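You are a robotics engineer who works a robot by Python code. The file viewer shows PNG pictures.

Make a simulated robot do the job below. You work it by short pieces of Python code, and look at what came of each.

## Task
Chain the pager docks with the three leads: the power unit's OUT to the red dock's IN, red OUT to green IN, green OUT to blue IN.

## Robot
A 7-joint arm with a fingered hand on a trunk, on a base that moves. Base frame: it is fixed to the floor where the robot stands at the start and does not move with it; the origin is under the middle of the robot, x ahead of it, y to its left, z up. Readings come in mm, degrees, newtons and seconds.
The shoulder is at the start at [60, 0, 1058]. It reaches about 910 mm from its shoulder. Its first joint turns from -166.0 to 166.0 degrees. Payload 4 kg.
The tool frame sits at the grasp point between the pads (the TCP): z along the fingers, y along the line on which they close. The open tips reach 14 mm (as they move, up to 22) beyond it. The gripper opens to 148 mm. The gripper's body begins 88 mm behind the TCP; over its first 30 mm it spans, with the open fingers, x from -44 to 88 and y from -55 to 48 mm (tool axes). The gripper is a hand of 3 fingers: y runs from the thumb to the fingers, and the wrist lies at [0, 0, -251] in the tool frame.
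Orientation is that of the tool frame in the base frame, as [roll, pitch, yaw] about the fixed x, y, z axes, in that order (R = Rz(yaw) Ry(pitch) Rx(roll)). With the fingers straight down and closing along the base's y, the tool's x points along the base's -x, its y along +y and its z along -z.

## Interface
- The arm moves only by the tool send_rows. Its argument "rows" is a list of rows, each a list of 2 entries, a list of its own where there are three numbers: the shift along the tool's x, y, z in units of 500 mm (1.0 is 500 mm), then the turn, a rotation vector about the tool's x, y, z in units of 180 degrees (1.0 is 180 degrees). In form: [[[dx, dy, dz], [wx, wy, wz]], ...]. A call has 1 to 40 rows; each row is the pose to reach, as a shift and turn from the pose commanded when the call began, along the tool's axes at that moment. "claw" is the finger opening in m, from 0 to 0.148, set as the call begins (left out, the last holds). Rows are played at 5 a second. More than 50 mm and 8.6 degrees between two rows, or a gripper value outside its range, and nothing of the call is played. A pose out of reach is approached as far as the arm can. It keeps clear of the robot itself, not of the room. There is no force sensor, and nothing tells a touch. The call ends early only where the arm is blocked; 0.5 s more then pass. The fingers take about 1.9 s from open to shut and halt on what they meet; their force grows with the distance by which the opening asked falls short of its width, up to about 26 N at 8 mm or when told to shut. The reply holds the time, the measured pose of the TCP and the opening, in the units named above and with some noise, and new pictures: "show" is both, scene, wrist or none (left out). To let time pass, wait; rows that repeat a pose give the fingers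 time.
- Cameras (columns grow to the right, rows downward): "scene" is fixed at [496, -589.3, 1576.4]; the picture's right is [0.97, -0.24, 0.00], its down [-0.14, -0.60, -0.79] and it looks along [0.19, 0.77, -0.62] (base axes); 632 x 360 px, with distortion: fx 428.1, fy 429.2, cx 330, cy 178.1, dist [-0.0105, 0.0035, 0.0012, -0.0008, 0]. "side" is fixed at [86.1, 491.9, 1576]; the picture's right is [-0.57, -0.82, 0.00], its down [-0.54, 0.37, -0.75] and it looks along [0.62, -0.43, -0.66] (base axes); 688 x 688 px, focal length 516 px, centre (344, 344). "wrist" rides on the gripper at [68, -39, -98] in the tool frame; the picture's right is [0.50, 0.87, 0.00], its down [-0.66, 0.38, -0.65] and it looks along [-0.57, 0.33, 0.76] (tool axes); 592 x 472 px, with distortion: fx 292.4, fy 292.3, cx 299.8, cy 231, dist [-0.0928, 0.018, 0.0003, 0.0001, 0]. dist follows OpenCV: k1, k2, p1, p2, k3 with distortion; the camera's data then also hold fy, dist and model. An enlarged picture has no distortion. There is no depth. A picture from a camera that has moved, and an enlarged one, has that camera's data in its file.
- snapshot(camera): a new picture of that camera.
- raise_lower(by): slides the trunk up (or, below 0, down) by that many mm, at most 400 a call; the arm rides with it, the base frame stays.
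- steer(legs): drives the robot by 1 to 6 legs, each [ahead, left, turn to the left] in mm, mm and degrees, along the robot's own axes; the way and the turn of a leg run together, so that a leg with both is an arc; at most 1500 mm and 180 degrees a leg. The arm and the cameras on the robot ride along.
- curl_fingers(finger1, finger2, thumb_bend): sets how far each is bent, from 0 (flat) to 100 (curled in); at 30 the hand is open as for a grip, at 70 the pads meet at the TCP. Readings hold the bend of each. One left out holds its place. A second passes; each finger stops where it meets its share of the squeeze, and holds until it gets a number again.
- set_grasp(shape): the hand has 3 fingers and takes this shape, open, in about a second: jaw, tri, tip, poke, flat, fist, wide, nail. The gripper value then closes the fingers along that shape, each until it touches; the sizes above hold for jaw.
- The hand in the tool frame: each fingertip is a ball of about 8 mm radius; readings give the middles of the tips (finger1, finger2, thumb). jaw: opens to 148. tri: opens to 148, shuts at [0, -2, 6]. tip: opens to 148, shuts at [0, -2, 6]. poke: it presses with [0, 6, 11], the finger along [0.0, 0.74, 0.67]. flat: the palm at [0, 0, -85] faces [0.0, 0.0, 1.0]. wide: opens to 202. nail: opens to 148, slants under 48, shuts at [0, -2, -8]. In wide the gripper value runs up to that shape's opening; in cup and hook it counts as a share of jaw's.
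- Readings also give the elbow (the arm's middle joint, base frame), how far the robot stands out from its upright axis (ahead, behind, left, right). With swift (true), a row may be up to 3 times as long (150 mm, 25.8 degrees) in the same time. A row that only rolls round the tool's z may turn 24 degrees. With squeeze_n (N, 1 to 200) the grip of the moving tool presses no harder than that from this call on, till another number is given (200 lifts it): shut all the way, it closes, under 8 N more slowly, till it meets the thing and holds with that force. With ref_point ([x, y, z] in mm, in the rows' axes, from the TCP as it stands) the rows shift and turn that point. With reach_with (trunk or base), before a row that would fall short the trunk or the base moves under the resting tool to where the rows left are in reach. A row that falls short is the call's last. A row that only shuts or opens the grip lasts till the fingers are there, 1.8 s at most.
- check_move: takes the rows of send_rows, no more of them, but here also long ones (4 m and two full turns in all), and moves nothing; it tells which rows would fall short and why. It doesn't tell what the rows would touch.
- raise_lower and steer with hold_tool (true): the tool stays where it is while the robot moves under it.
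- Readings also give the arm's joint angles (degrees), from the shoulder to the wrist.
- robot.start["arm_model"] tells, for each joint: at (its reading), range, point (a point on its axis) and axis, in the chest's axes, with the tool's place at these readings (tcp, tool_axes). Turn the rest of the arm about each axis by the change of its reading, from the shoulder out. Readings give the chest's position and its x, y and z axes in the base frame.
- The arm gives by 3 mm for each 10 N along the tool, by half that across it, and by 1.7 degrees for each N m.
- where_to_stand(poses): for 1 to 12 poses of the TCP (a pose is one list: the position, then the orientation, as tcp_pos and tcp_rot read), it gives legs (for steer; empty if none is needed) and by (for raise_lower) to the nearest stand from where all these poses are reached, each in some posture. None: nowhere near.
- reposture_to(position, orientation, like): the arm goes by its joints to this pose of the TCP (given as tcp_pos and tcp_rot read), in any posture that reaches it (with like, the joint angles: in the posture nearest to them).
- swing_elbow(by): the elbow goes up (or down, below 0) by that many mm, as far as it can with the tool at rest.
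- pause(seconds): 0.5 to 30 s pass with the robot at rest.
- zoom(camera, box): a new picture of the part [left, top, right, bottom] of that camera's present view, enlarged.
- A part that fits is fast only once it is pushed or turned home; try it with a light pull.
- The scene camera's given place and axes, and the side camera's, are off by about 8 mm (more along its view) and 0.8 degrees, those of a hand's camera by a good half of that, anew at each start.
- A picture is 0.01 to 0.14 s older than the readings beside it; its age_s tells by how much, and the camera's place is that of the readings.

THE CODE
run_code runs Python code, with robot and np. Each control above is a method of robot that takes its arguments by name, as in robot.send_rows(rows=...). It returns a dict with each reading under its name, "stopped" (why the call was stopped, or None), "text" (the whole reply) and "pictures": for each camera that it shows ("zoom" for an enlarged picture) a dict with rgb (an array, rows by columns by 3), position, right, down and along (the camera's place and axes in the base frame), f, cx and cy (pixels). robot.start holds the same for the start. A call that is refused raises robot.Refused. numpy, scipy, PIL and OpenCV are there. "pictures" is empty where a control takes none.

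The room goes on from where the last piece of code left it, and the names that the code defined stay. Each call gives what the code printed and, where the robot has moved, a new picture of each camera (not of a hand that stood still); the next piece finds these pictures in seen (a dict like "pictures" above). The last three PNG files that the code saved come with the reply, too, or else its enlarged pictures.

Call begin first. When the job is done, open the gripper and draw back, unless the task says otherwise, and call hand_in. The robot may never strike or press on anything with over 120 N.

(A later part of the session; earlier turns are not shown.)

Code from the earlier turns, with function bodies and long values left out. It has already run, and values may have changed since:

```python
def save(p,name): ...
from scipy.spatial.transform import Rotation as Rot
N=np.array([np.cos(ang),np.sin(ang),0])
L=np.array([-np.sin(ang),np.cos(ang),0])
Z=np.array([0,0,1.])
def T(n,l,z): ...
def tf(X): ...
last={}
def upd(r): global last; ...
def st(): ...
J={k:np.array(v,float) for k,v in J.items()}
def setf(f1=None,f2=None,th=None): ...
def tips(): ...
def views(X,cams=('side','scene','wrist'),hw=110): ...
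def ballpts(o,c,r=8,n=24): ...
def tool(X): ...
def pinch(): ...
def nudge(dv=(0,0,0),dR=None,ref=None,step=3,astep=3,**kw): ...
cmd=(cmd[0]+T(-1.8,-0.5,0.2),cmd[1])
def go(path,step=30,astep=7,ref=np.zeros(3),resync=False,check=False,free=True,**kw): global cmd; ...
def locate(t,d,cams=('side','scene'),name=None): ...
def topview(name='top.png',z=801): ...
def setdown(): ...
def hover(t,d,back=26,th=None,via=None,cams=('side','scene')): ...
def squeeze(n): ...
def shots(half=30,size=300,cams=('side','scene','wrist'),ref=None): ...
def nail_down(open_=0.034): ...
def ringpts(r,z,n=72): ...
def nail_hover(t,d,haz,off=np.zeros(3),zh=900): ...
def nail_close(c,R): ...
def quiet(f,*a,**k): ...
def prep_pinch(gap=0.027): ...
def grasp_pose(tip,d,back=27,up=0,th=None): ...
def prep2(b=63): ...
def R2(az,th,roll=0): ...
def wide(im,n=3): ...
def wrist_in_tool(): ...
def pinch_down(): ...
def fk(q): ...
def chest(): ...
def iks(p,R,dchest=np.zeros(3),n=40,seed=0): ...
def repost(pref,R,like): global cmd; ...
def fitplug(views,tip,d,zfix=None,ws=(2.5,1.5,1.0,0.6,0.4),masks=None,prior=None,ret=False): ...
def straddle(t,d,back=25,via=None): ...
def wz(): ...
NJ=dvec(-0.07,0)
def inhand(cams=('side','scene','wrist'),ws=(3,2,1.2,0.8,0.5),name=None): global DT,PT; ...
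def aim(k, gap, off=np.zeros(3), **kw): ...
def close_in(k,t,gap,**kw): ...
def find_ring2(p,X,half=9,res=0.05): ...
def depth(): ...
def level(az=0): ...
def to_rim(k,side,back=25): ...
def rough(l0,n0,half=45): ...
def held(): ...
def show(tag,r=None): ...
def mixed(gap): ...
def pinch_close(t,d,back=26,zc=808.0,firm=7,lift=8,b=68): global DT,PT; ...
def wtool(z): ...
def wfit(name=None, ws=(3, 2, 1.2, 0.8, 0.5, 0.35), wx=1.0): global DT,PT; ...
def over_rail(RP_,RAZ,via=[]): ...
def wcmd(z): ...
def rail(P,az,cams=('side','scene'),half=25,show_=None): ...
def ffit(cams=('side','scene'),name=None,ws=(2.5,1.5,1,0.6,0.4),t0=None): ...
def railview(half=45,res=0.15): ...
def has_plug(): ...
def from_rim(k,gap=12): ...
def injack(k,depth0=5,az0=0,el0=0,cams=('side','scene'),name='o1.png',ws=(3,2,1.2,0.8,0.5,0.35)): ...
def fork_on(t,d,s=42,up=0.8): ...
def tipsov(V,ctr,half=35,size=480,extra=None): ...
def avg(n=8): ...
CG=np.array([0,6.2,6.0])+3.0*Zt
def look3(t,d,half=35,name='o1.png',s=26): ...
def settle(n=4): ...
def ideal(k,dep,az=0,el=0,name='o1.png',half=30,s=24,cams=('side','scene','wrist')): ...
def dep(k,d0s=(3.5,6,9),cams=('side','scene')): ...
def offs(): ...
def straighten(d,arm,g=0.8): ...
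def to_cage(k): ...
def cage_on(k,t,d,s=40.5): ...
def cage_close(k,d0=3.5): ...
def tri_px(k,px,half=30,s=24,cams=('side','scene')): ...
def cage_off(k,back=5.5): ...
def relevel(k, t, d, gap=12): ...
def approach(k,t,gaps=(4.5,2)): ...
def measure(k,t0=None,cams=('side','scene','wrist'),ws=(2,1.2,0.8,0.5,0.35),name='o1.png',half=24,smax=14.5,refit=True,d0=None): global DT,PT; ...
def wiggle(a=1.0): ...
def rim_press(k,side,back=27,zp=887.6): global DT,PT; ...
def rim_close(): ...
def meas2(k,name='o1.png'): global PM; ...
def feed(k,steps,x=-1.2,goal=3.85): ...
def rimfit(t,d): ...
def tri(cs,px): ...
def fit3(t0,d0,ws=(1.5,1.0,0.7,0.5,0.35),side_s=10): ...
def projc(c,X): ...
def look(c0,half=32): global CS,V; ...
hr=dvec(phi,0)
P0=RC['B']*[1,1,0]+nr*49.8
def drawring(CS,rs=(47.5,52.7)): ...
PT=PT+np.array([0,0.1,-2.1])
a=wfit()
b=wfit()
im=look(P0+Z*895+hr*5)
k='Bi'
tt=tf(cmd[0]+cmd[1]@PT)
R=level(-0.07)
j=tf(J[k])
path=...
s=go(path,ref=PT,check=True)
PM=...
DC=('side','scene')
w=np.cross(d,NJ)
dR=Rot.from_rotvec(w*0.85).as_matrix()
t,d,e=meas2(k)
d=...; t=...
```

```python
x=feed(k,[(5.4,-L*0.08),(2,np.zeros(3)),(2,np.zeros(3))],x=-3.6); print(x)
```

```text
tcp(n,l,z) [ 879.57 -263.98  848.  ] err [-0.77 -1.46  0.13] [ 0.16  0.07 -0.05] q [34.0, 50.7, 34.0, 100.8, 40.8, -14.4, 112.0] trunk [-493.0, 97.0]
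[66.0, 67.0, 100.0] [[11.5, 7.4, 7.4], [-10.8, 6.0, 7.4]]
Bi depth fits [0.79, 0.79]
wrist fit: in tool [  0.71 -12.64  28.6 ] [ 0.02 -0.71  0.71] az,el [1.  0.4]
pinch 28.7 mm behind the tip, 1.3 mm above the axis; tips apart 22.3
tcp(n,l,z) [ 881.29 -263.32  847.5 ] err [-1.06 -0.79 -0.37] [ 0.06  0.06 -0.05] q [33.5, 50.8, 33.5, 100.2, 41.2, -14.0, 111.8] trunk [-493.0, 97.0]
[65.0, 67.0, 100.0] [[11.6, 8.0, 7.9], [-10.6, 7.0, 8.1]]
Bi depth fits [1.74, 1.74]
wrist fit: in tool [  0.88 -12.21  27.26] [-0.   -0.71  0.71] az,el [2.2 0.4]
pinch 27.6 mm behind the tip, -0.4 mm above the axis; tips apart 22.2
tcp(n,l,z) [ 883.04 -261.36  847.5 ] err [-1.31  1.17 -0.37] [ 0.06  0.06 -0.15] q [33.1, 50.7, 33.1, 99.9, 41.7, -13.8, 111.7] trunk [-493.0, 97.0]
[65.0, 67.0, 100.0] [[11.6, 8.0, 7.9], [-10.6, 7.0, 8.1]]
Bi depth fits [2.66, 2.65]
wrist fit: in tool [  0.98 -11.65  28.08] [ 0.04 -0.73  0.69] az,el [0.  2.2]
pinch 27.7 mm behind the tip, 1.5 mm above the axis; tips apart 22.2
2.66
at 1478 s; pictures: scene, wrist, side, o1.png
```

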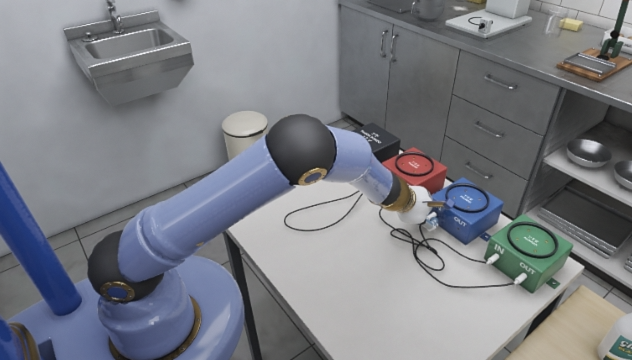

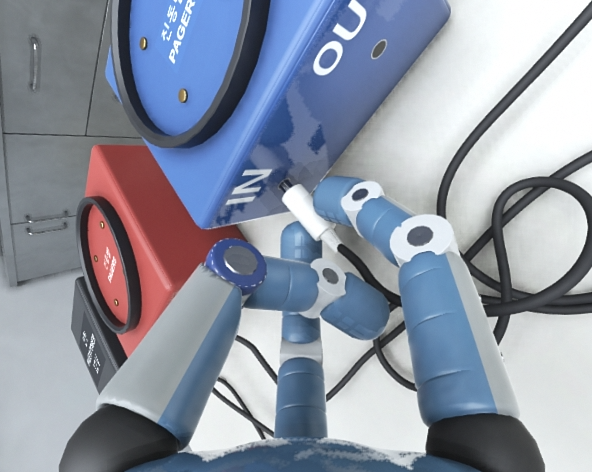

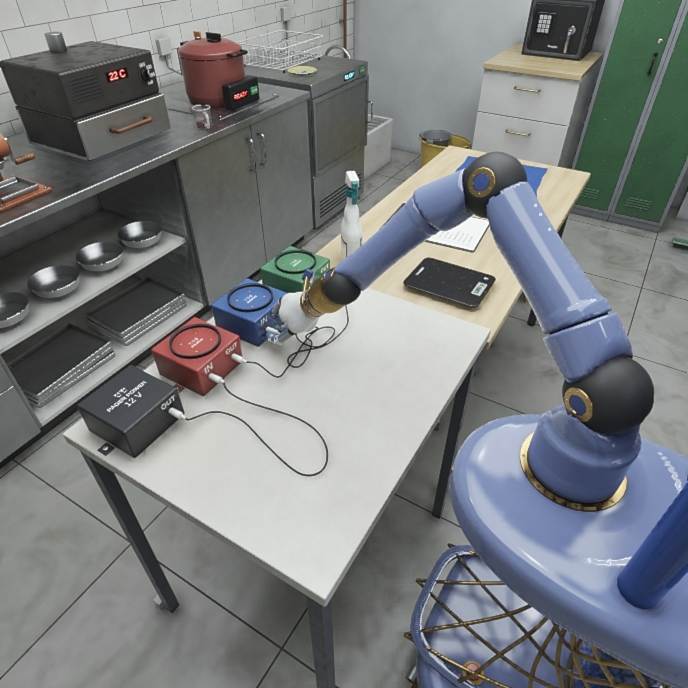

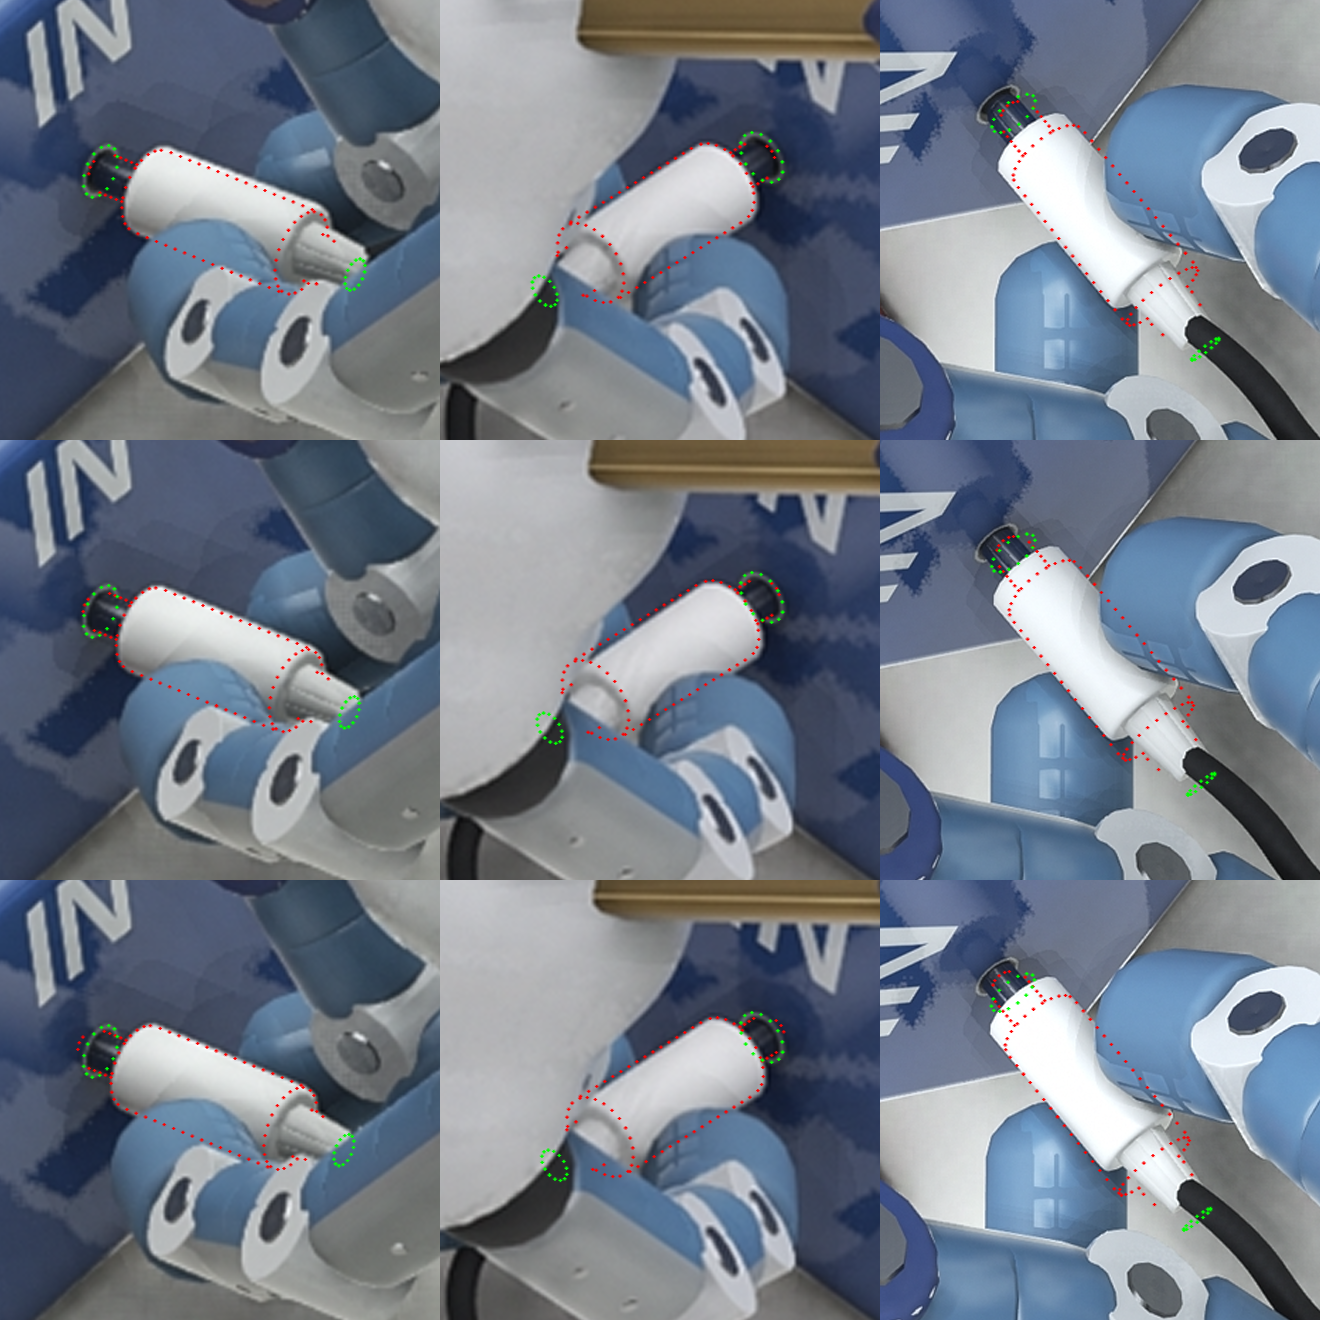

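```python
x=feed(k,[(1.6,L*0.35),(1.4,L*0.15),(1.2,np.zeros(3))],x=x,goal=3.75); print(x)
```

```text
tcp(n,l,z) [ 885.06 -263.46  847.6 ] err [-0.89 -1.28 -0.27] [ 0.06  0.06 -0.15] q [32.8, 50.8, 32.8, 99.6, 42.0, -13.6, 111.5] trunk [-493.0, 97.0]
[65.0, 66.0, 100.0] [[11.6, 9.3, 7.9], [-10.6, 7.0, 8.1]]
Bi depth fits [3.19, 3.19]
wrist fit: in tool [  0.88 -11.34  27.75] [ 0.04 -0.74  0.67] az,el [0.  3.1]
pinch 27.7 mm behind the tip, 1.4 mm above the axis; tips apart 22.2
tcp(n,l,z) [ 883.67 -261.42  848.  ] err [-3.68  0.61  0.13] [ 0.06  0.06 -0.15] q [32.4, 50.7, 32.5, 99.3, 42.4, -13.4, 111.4] trunk [-493.0, 97.0]
[65.0, 66.0, 100.0] [[11.6, 9.3, 7.9], [-10.9, 8.4, 8.2]]
Bi depth fits [3.64, 3.64]
wrist fit: in tool [  1.48 -10.67  27.75] [ 0.06 -0.74  0.67] az,el [-1.5  3.3]
pinch 27.7 mm behind the tip, 1.5 mm above the axis; tips apart 22.5
tcp(n,l,z) [ 886.03 -262.26  848.3 ] err [-2.51 -0.22  0.43] [ 0.05  0.26 -0.25] q [32.1, 50.7, 32.2, 99.1, 42.6, -13.2, 111.3] trunk [-493.0, 97.0]
[65.0, 66.0, 100.0] [[11.9, 10.9, 7.1], [-10.9, 8.4, 8.2]]
Bi depth fits [3.9, 3.89]
wrist fit: in tool [  1.59 -10.24  27.48] [ 0.07 -0.75  0.66] az,el [-2.2  3.8]
pinch 28.0 mm behind the tip, 1.6 mm above the axis; tips apart 22.8
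3.9
at 1482 s; pictures: scene, wrist, side, o1.png
```

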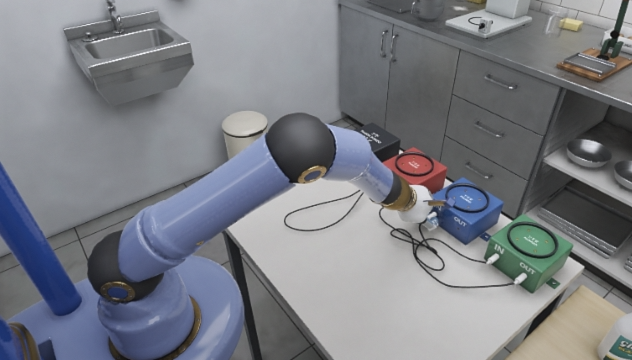

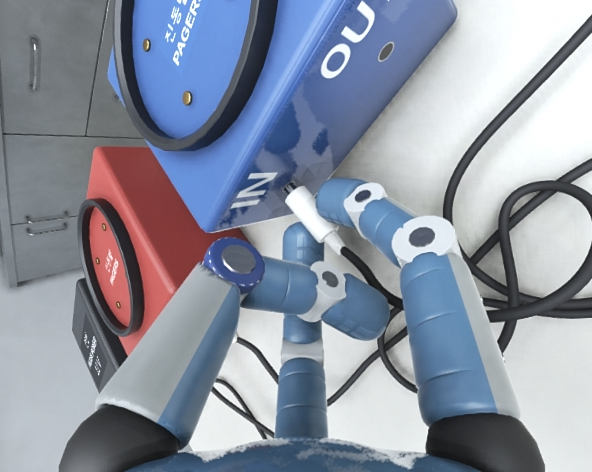

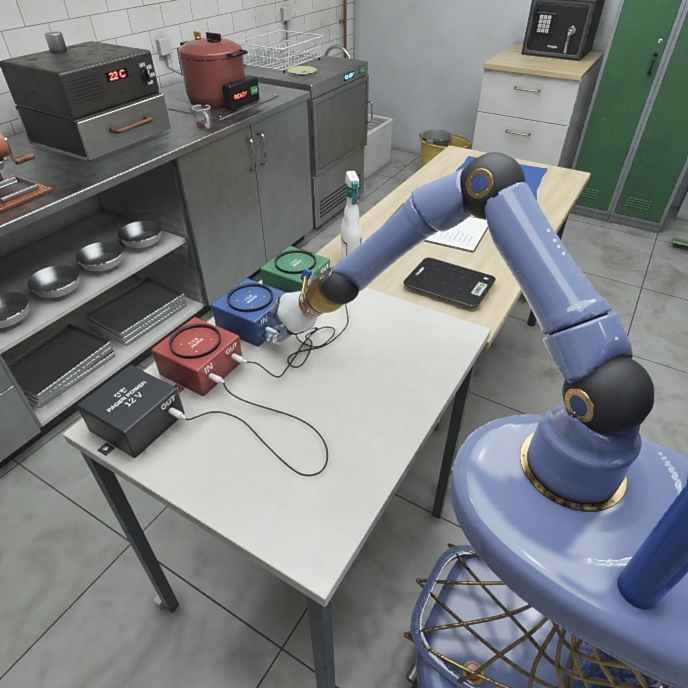

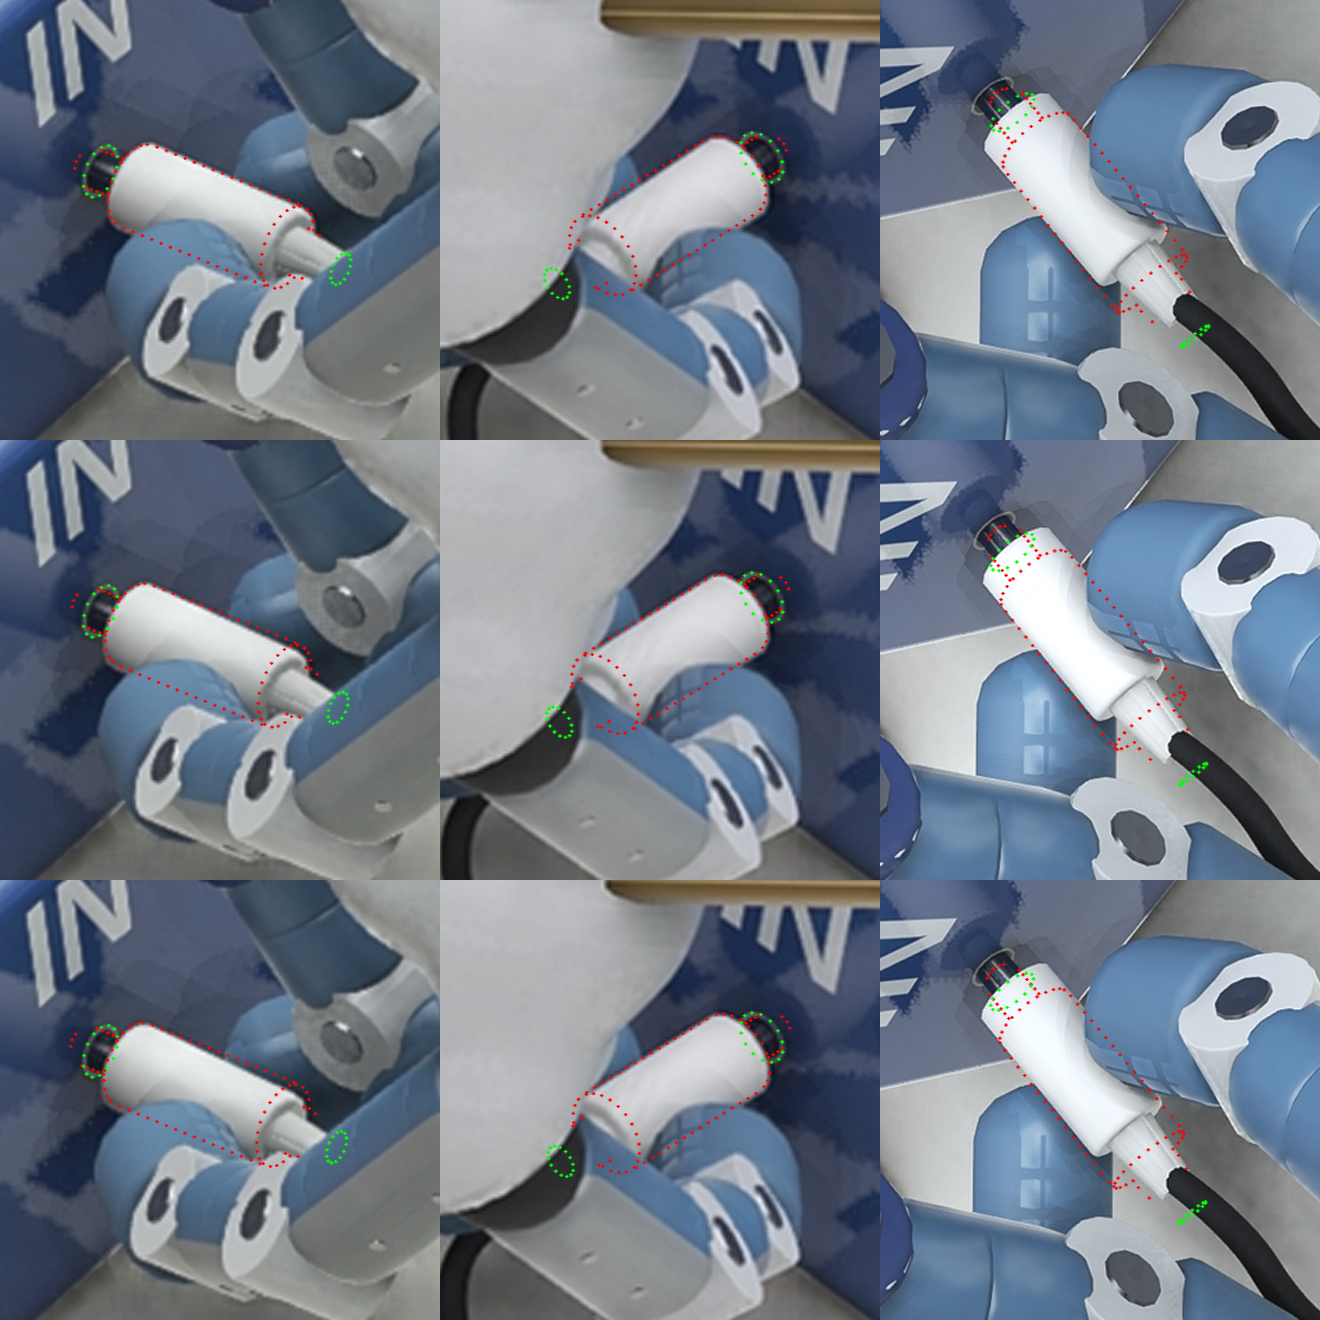

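```python
nudge(-NJ*1.5+Z*0.7,free=False); setf(61.5,61.5); settle()
print(dep(k,(3.5,4.2),cams=DC)); ideal(k,3.9,name='o2.png')
if to_cage(k):
    t,d,im=injack(k,4.0,0,5)
```

```text
bend [61.0, 61.0, 100.0] tips [[20.6, 13.3, 6.2], [-21.0, 11.5, 5.7], [0.1, 28.9, -37.8]]
bend [61.0, 61.0, 100.0] [[20.6, 13.3, 6.2], [-21.0, 11.5, 5.7], [0.1, 28.9, -37.8]]
Bi depth fits [3.99, 3.99]
[3.99, 3.99]
every row is in reach
fingertips at the last pose, as now bent (base frame): [[871.0, 77.0, 884.0], [854.0, 115.0, 885.0], [820.0, 77.0, 888.0]]
tcp(n,l,z) [ 825.8  -261.82  898.7 ] err [-0.63  1.03  0.39] [-0.14  0.14 -0.  ] q [58.0, 59.0, 57.4, 122.9, 8.0, -44.0, 125.0] trunk [-493.0, 97.0]
bend [62.0, 62.0, 60.0] [[19.8, 10.5, 5.9], [-19.9, 10.9, 6.0], [-0.6, -26.9, 5.6]]
Bi depth 4.04 az,el [-0.7  2.5] axis at the face [0.   0.06 0.11]
at 1493 s; pictures: scene, wrist, side, o2.png, o1.png
```

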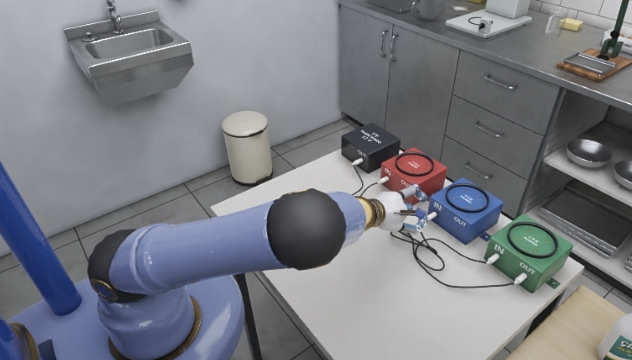

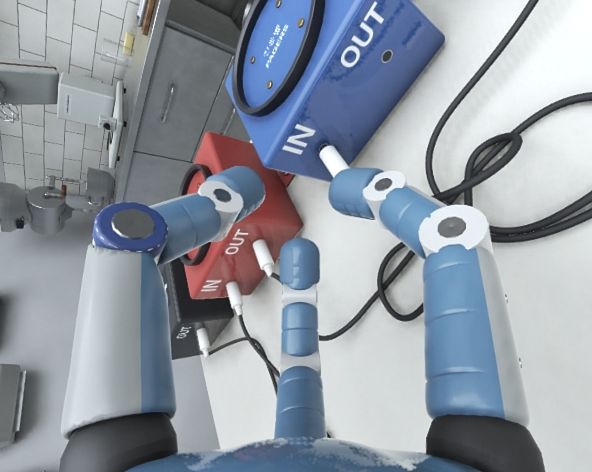

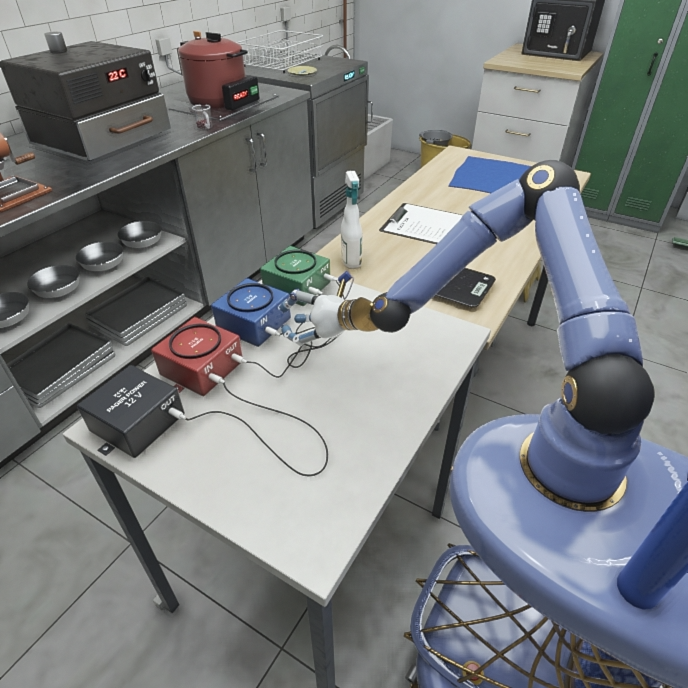

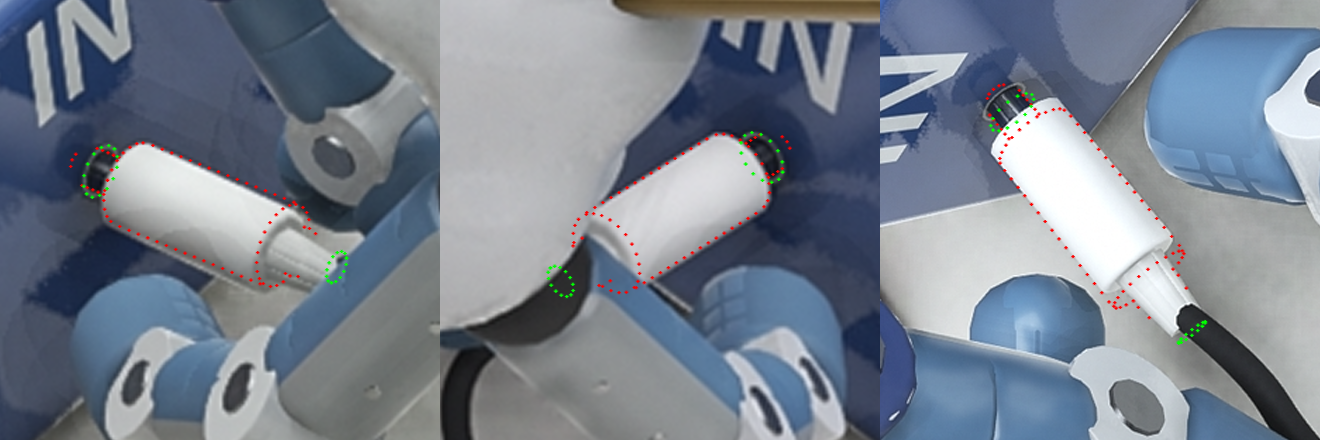

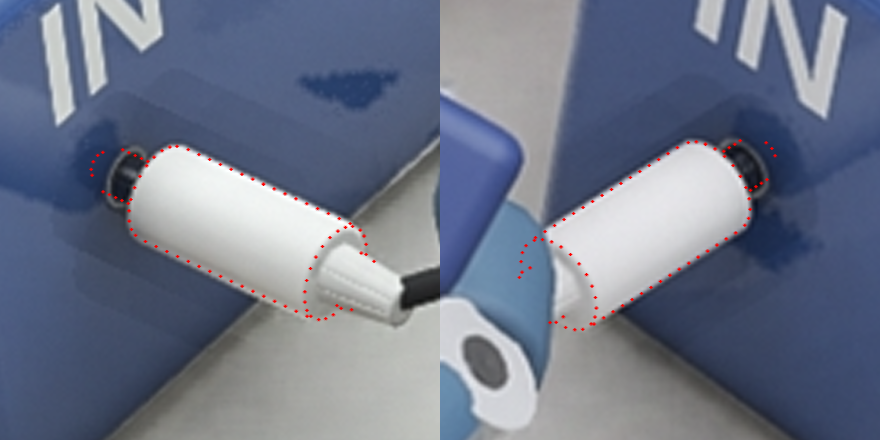

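```python
cage_on(k,t,d,s=40)
ideal(k,4.04,el=2.5,name='o2.png')
print(dep(k,(3.5,4.2),cams=('side',)))
```

```text
every row is in reach
fingertips at the last pose, as now bent (base frame): [[908.0, 95.0, 828.0], [892.0, 132.0, 828.0], [915.0, 120.0, 862.0]]
tcp(n,l,z) [ 868.07 -262.03  840.7 ] err [0.66 0.5  0.32] [0.21 0.   0.07] q [52.2, 70.1, 53.3, 111.8, 2.8, -43.5, 123.6] trunk [-493.0, 97.0]
Bi depth fits [4.33, 4.32]
[4.33, 4.32]
at 1499 s; pictures: scene, wrist, side, o2.png
```

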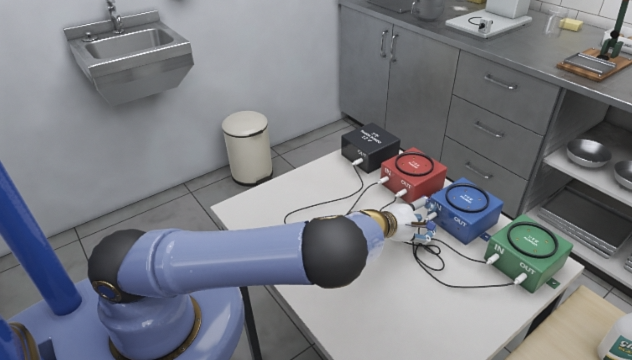

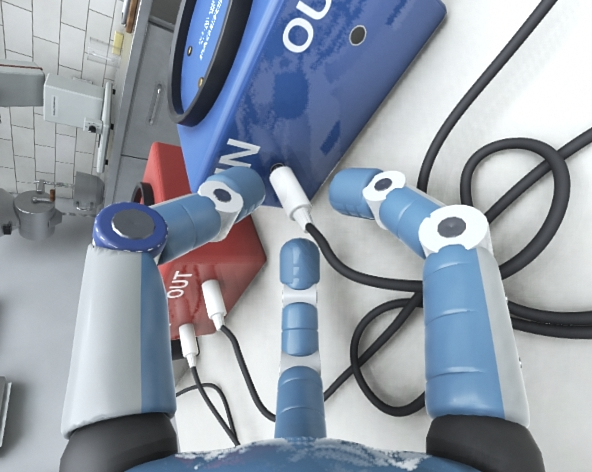

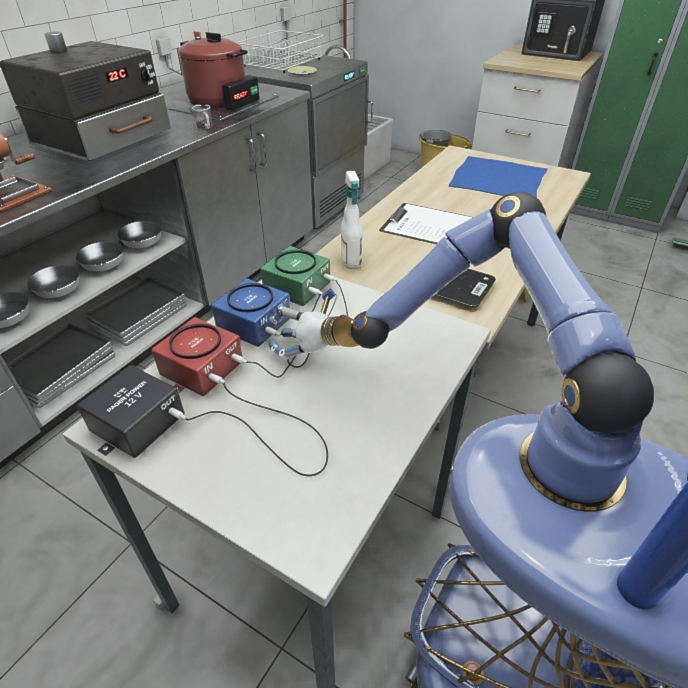

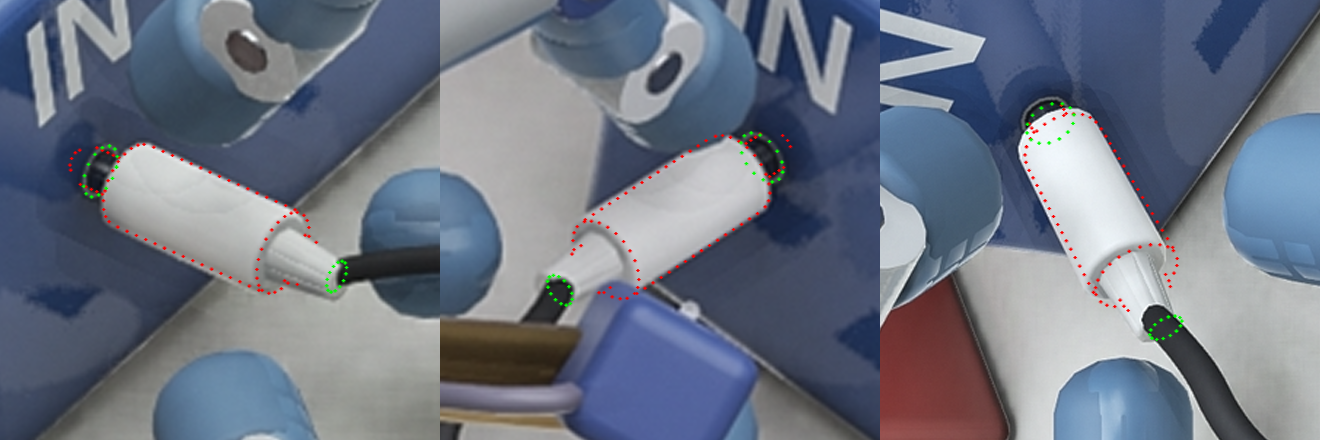

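```python
cage_close(k,4.1); print([tf(cmd[0]+cmd[1]@np.array(x)-J[k]) for x in last['fingertips']])
import shutil; shutil.copy('o1.png','o2.png')
nudge(Z*2.0+N*1,ref=CG,free=False,step=1.2,squeeze_n=26); setf(69.2,69.2,68.6); st()
print(dep(k,(3.5,4.5),cams=('side',))); ideal(k,4.1)
```

```text
bend [67.0, 68.0, 66.0] [[10.4, 5.7, 6.2], [-9.7, 5.8, 6.0], [-0.1, -15.6, 5.9]]
bend [67.0, 68.0, 68.0] [[10.4, 5.7, 6.2], [-10.0, 4.9, 6.0], [0.4, -13.5, 5.8]]
tcp(n,l,z) [ 867.97 -262.75  841.2 ] err [ 0.25  0.39 -0.64] [0.3 0.  0.1] q [52.4, 69.9, 53.4, 111.9, 2.8, -43.4, 123.6] trunk [-493.0, 97.0]
[array([-35.01, -10.36,  -2.63]), array([-34.85,  10.04,  -1.82]), array([-27.26,  -0.36,  14.94])]
bend [68.0, 67.0, 67.0] tips [[8.6, 7.1, 7.1], [-11.1, 7.0, 6.4], [0.0, -10.5, 4.4]]
tcp(n,l,z) [ 868.54 -264.43  844.2 ] err [-0.18 -1.28  0.36] [0.3 0.  0.1] q [52.5, 69.6, 53.5, 111.8, 3.1, -43.1, 123.6] trunk [-493.0, 97.0]
Bi depth fits [4.63, 4.63]
[4.63, 4.63]
at 1506 s; pictures: scene, wrist, side, o2.png, o1.png
```

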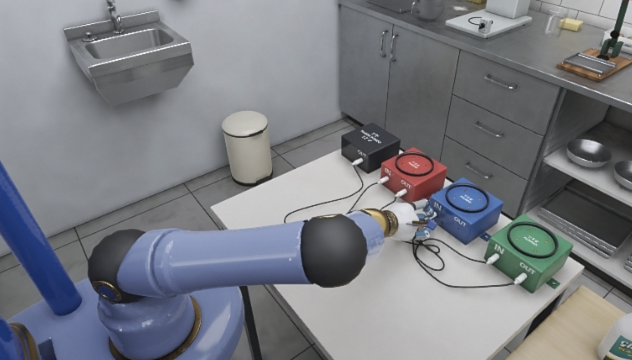

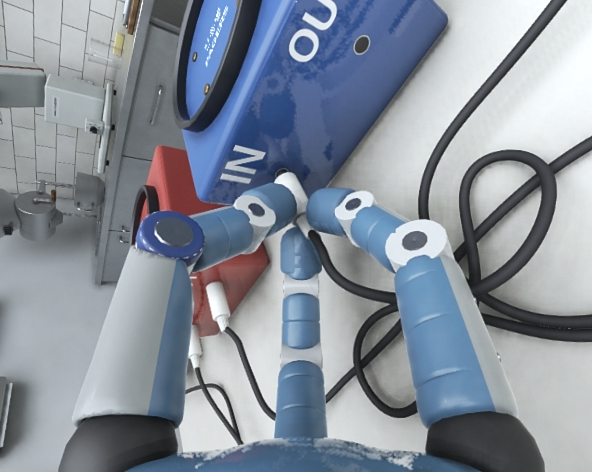

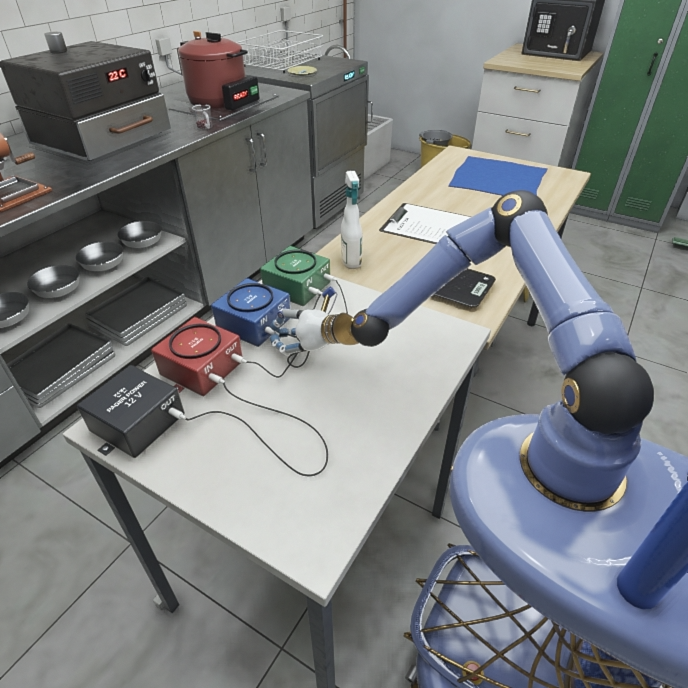

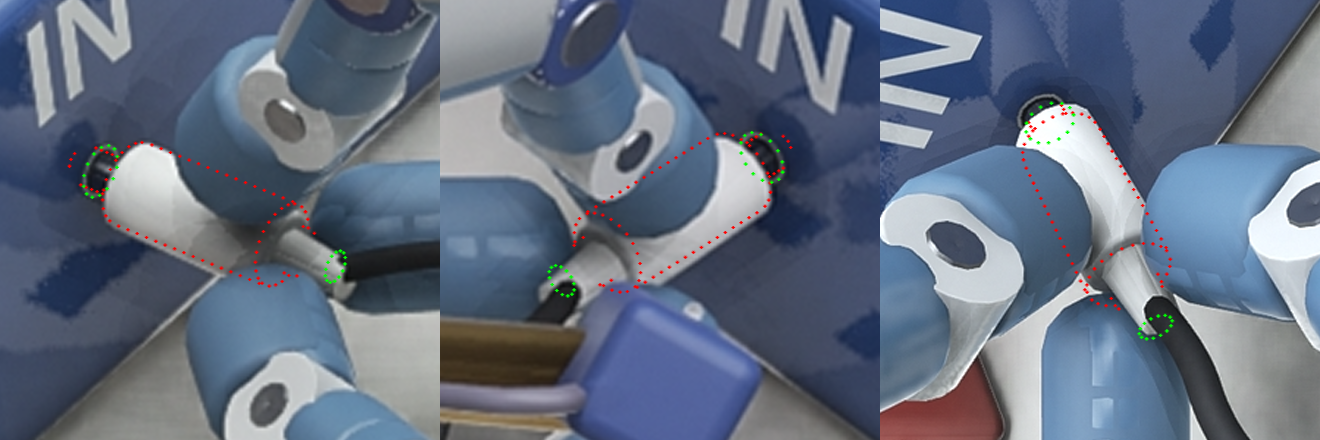

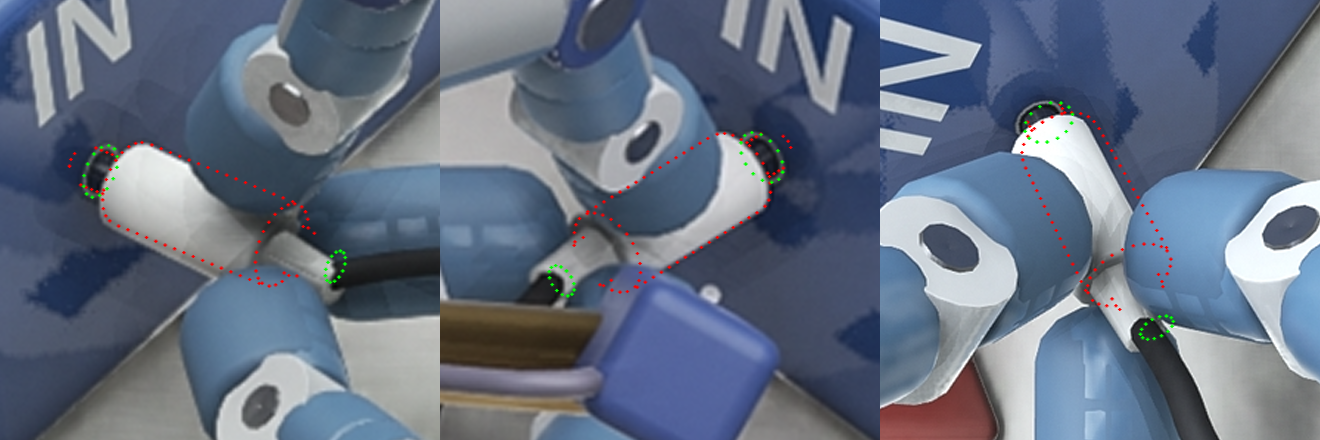

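```python
X=tri_px(k,[(330,279),(549,283)]); e=tf(X-J[k])
nudge(-Z*np.clip(e[2]*0.7,-1.5,1.5)-L*np.clip(e[1]*0.7,-1.5,1.5),ref=CG,free=False,step=1.0)
setf(69.6,69.6,68.9)
nudge(N*4,ref=CG,free=False,step=1.3); upd(robot.pause(seconds=0.5)); st(); print(last['bend'],last['fingertips'])
o=dep(k,(4.5,6,7.5),cams=('side',)); ideal(k,o[0])
```

```text
relative to the jack [-40.34   1.58  -1.14] miss [0.24, 0.24]
bend [69.0, 67.0, 68.0] tips [[7.8, 4.5, 7.1], [-10.4, 5.0, 9.5], [-0.2, -10.9, 4.9]]
tcp(n,l,z) [ 867.89 -263.92  845.2 ] err [-4.83  0.33  0.56] [ 0.3 -0.1  0.3] q [52.4, 69.5, 53.5, 111.6, 3.3, -42.7, 123.5] trunk [-493.0, 97.0]
[69.0, 66.0, 68.0] [[6.2, 5.9, 8.1], [-12.9, 5.9, 8.5], [0.2, -11.0, 6.2]]
Bi depth fits [5.68, 5.68, 5.69]
at 1510 s; pictures: scene, wrist, side, o1.png
```

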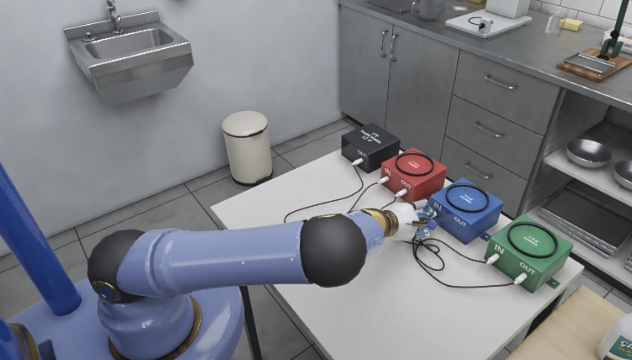

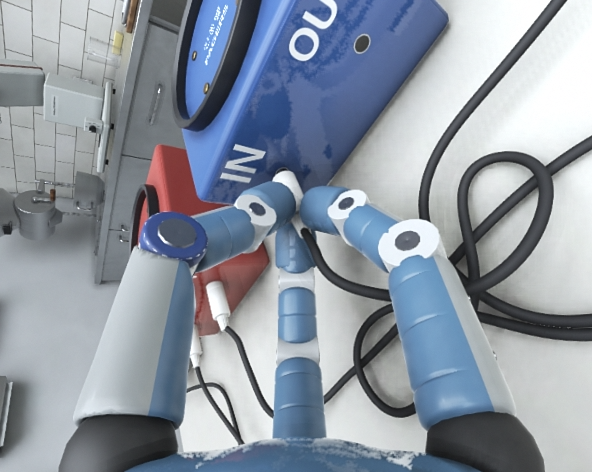

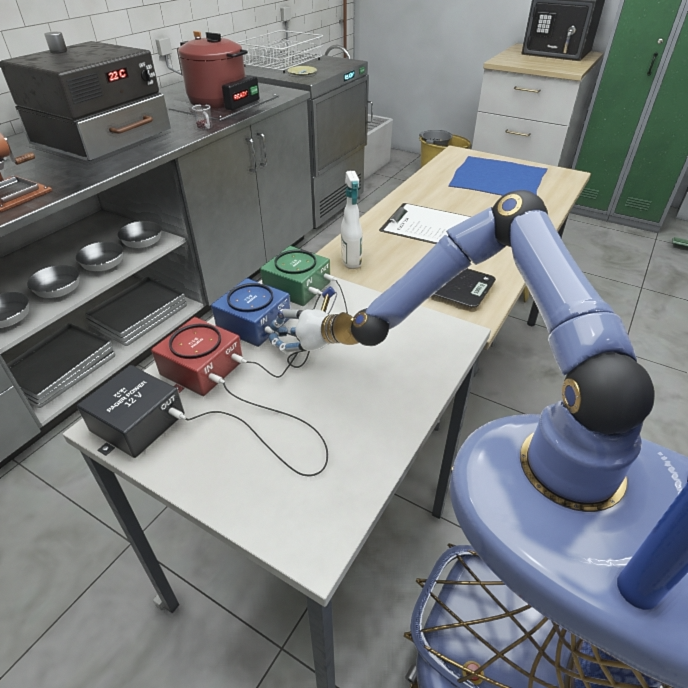

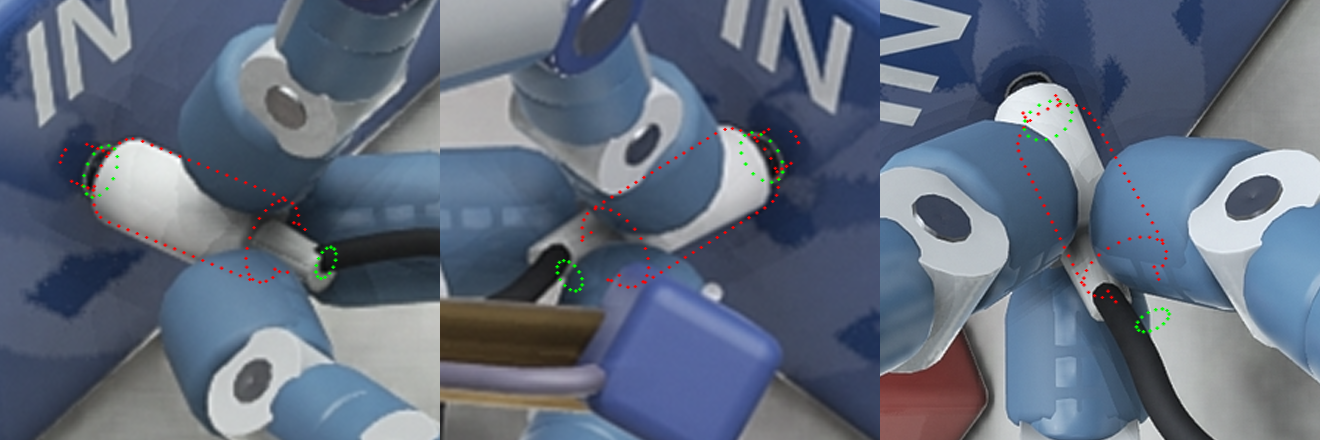

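```python
X=tri_px(k,[(322,270),(549,260)]); e=tf(X-J[k])
nudge(-Z*np.clip(e[2]*0.6,-1.5,1.5)-L*np.clip(e[1]*0.6,-2.2,2.2),ref=CG,free=False,step=0.8); upd(robot.pause(seconds=0.5)); st(); print(last['bend'],last['fingertips'])
o=dep(k,(5,6.5,8),cams=('side',)); ideal(k,o[1])
```

```text
relative to the jack [-39.88   2.81   1.52] miss [0.15, 0.15]
tcp(n,l,z) [ 871.13 -265.25  845.5 ] err [-1.59  0.68  1.77] [ 0.1 -0.  -0. ] q [52.2, 69.6, 53.4, 111.3, 3.3, -42.9, 123.4] trunk [-493.0, 97.0]
[67.0, 69.0, 68.0] [[10.9, 5.0, 7.9], [-7.1, 5.9, 5.7], [-0.2, -11.8, 6.1]]
Bi depth fits [4.08, 4.09, 4.09]
at 1511 s; pictures: scene, wrist, side, o1.png
```

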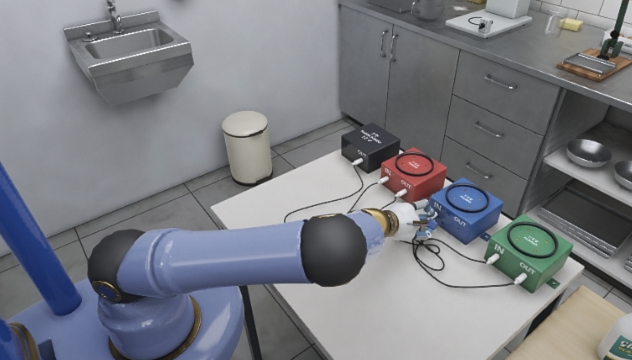

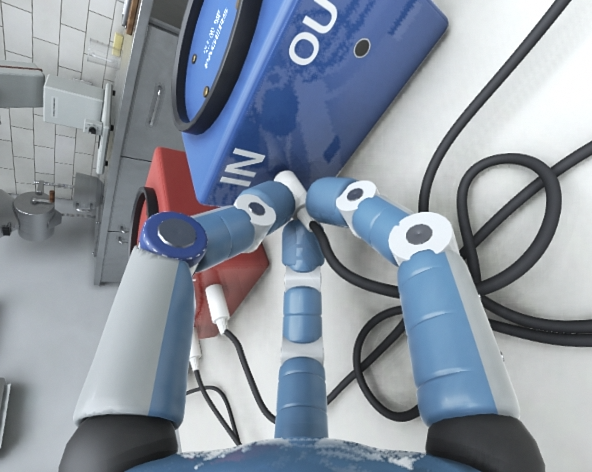

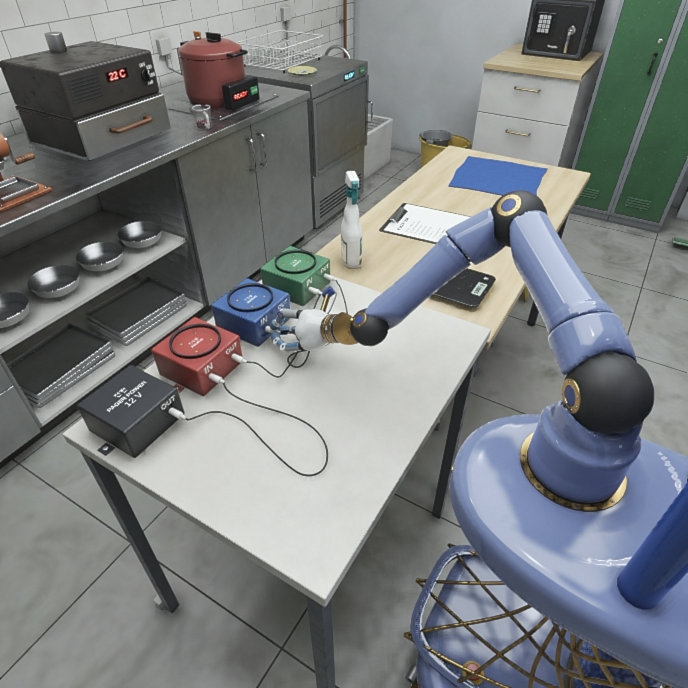

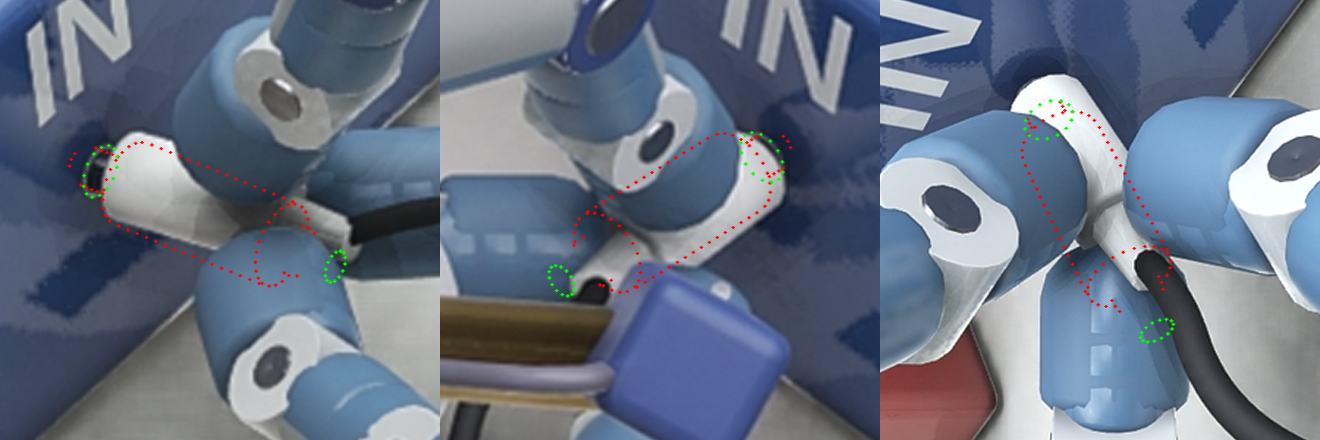

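```python
X=tri_px(k,[(352,238),(592,293)]); e=tf(X-J[k])
nudge(-Z*np.clip(e[2]*0.6,-1.5,1.5)-L*np.clip(e[1]*0.4,-1.6,1.6),ref=CG,free=False,step=0.8); upd(robot.pause(seconds=0.5)); st(); print(last['bend'],last['fingertips'])
o=dep(k,(5,6.5,8),cams=('side',)); ideal(k,o[1])
```

```text
relative to the jack [-39.44  -4.86   1.21] miss [0.14, 0.14]
tcp(n,l,z) [ 871.56 -265.99  842.7 ] err [-1.16 -1.66 -0.3 ] [ 0.1 -0.1 -0. ] q [52.1, 69.7, 53.3, 111.3, 3.3, -43.0, 123.4] trunk [-493.0, 97.0]
[70.0, 67.0, 68.0] [[5.8, 3.7, 5.5], [-11.6, 3.9, 5.7], [-0.3, -13.7, 5.9]]
Bi depth fits [6.29, 6.29, 6.29]
at 1512 s; pictures: scene, wrist, side, o1.png
```

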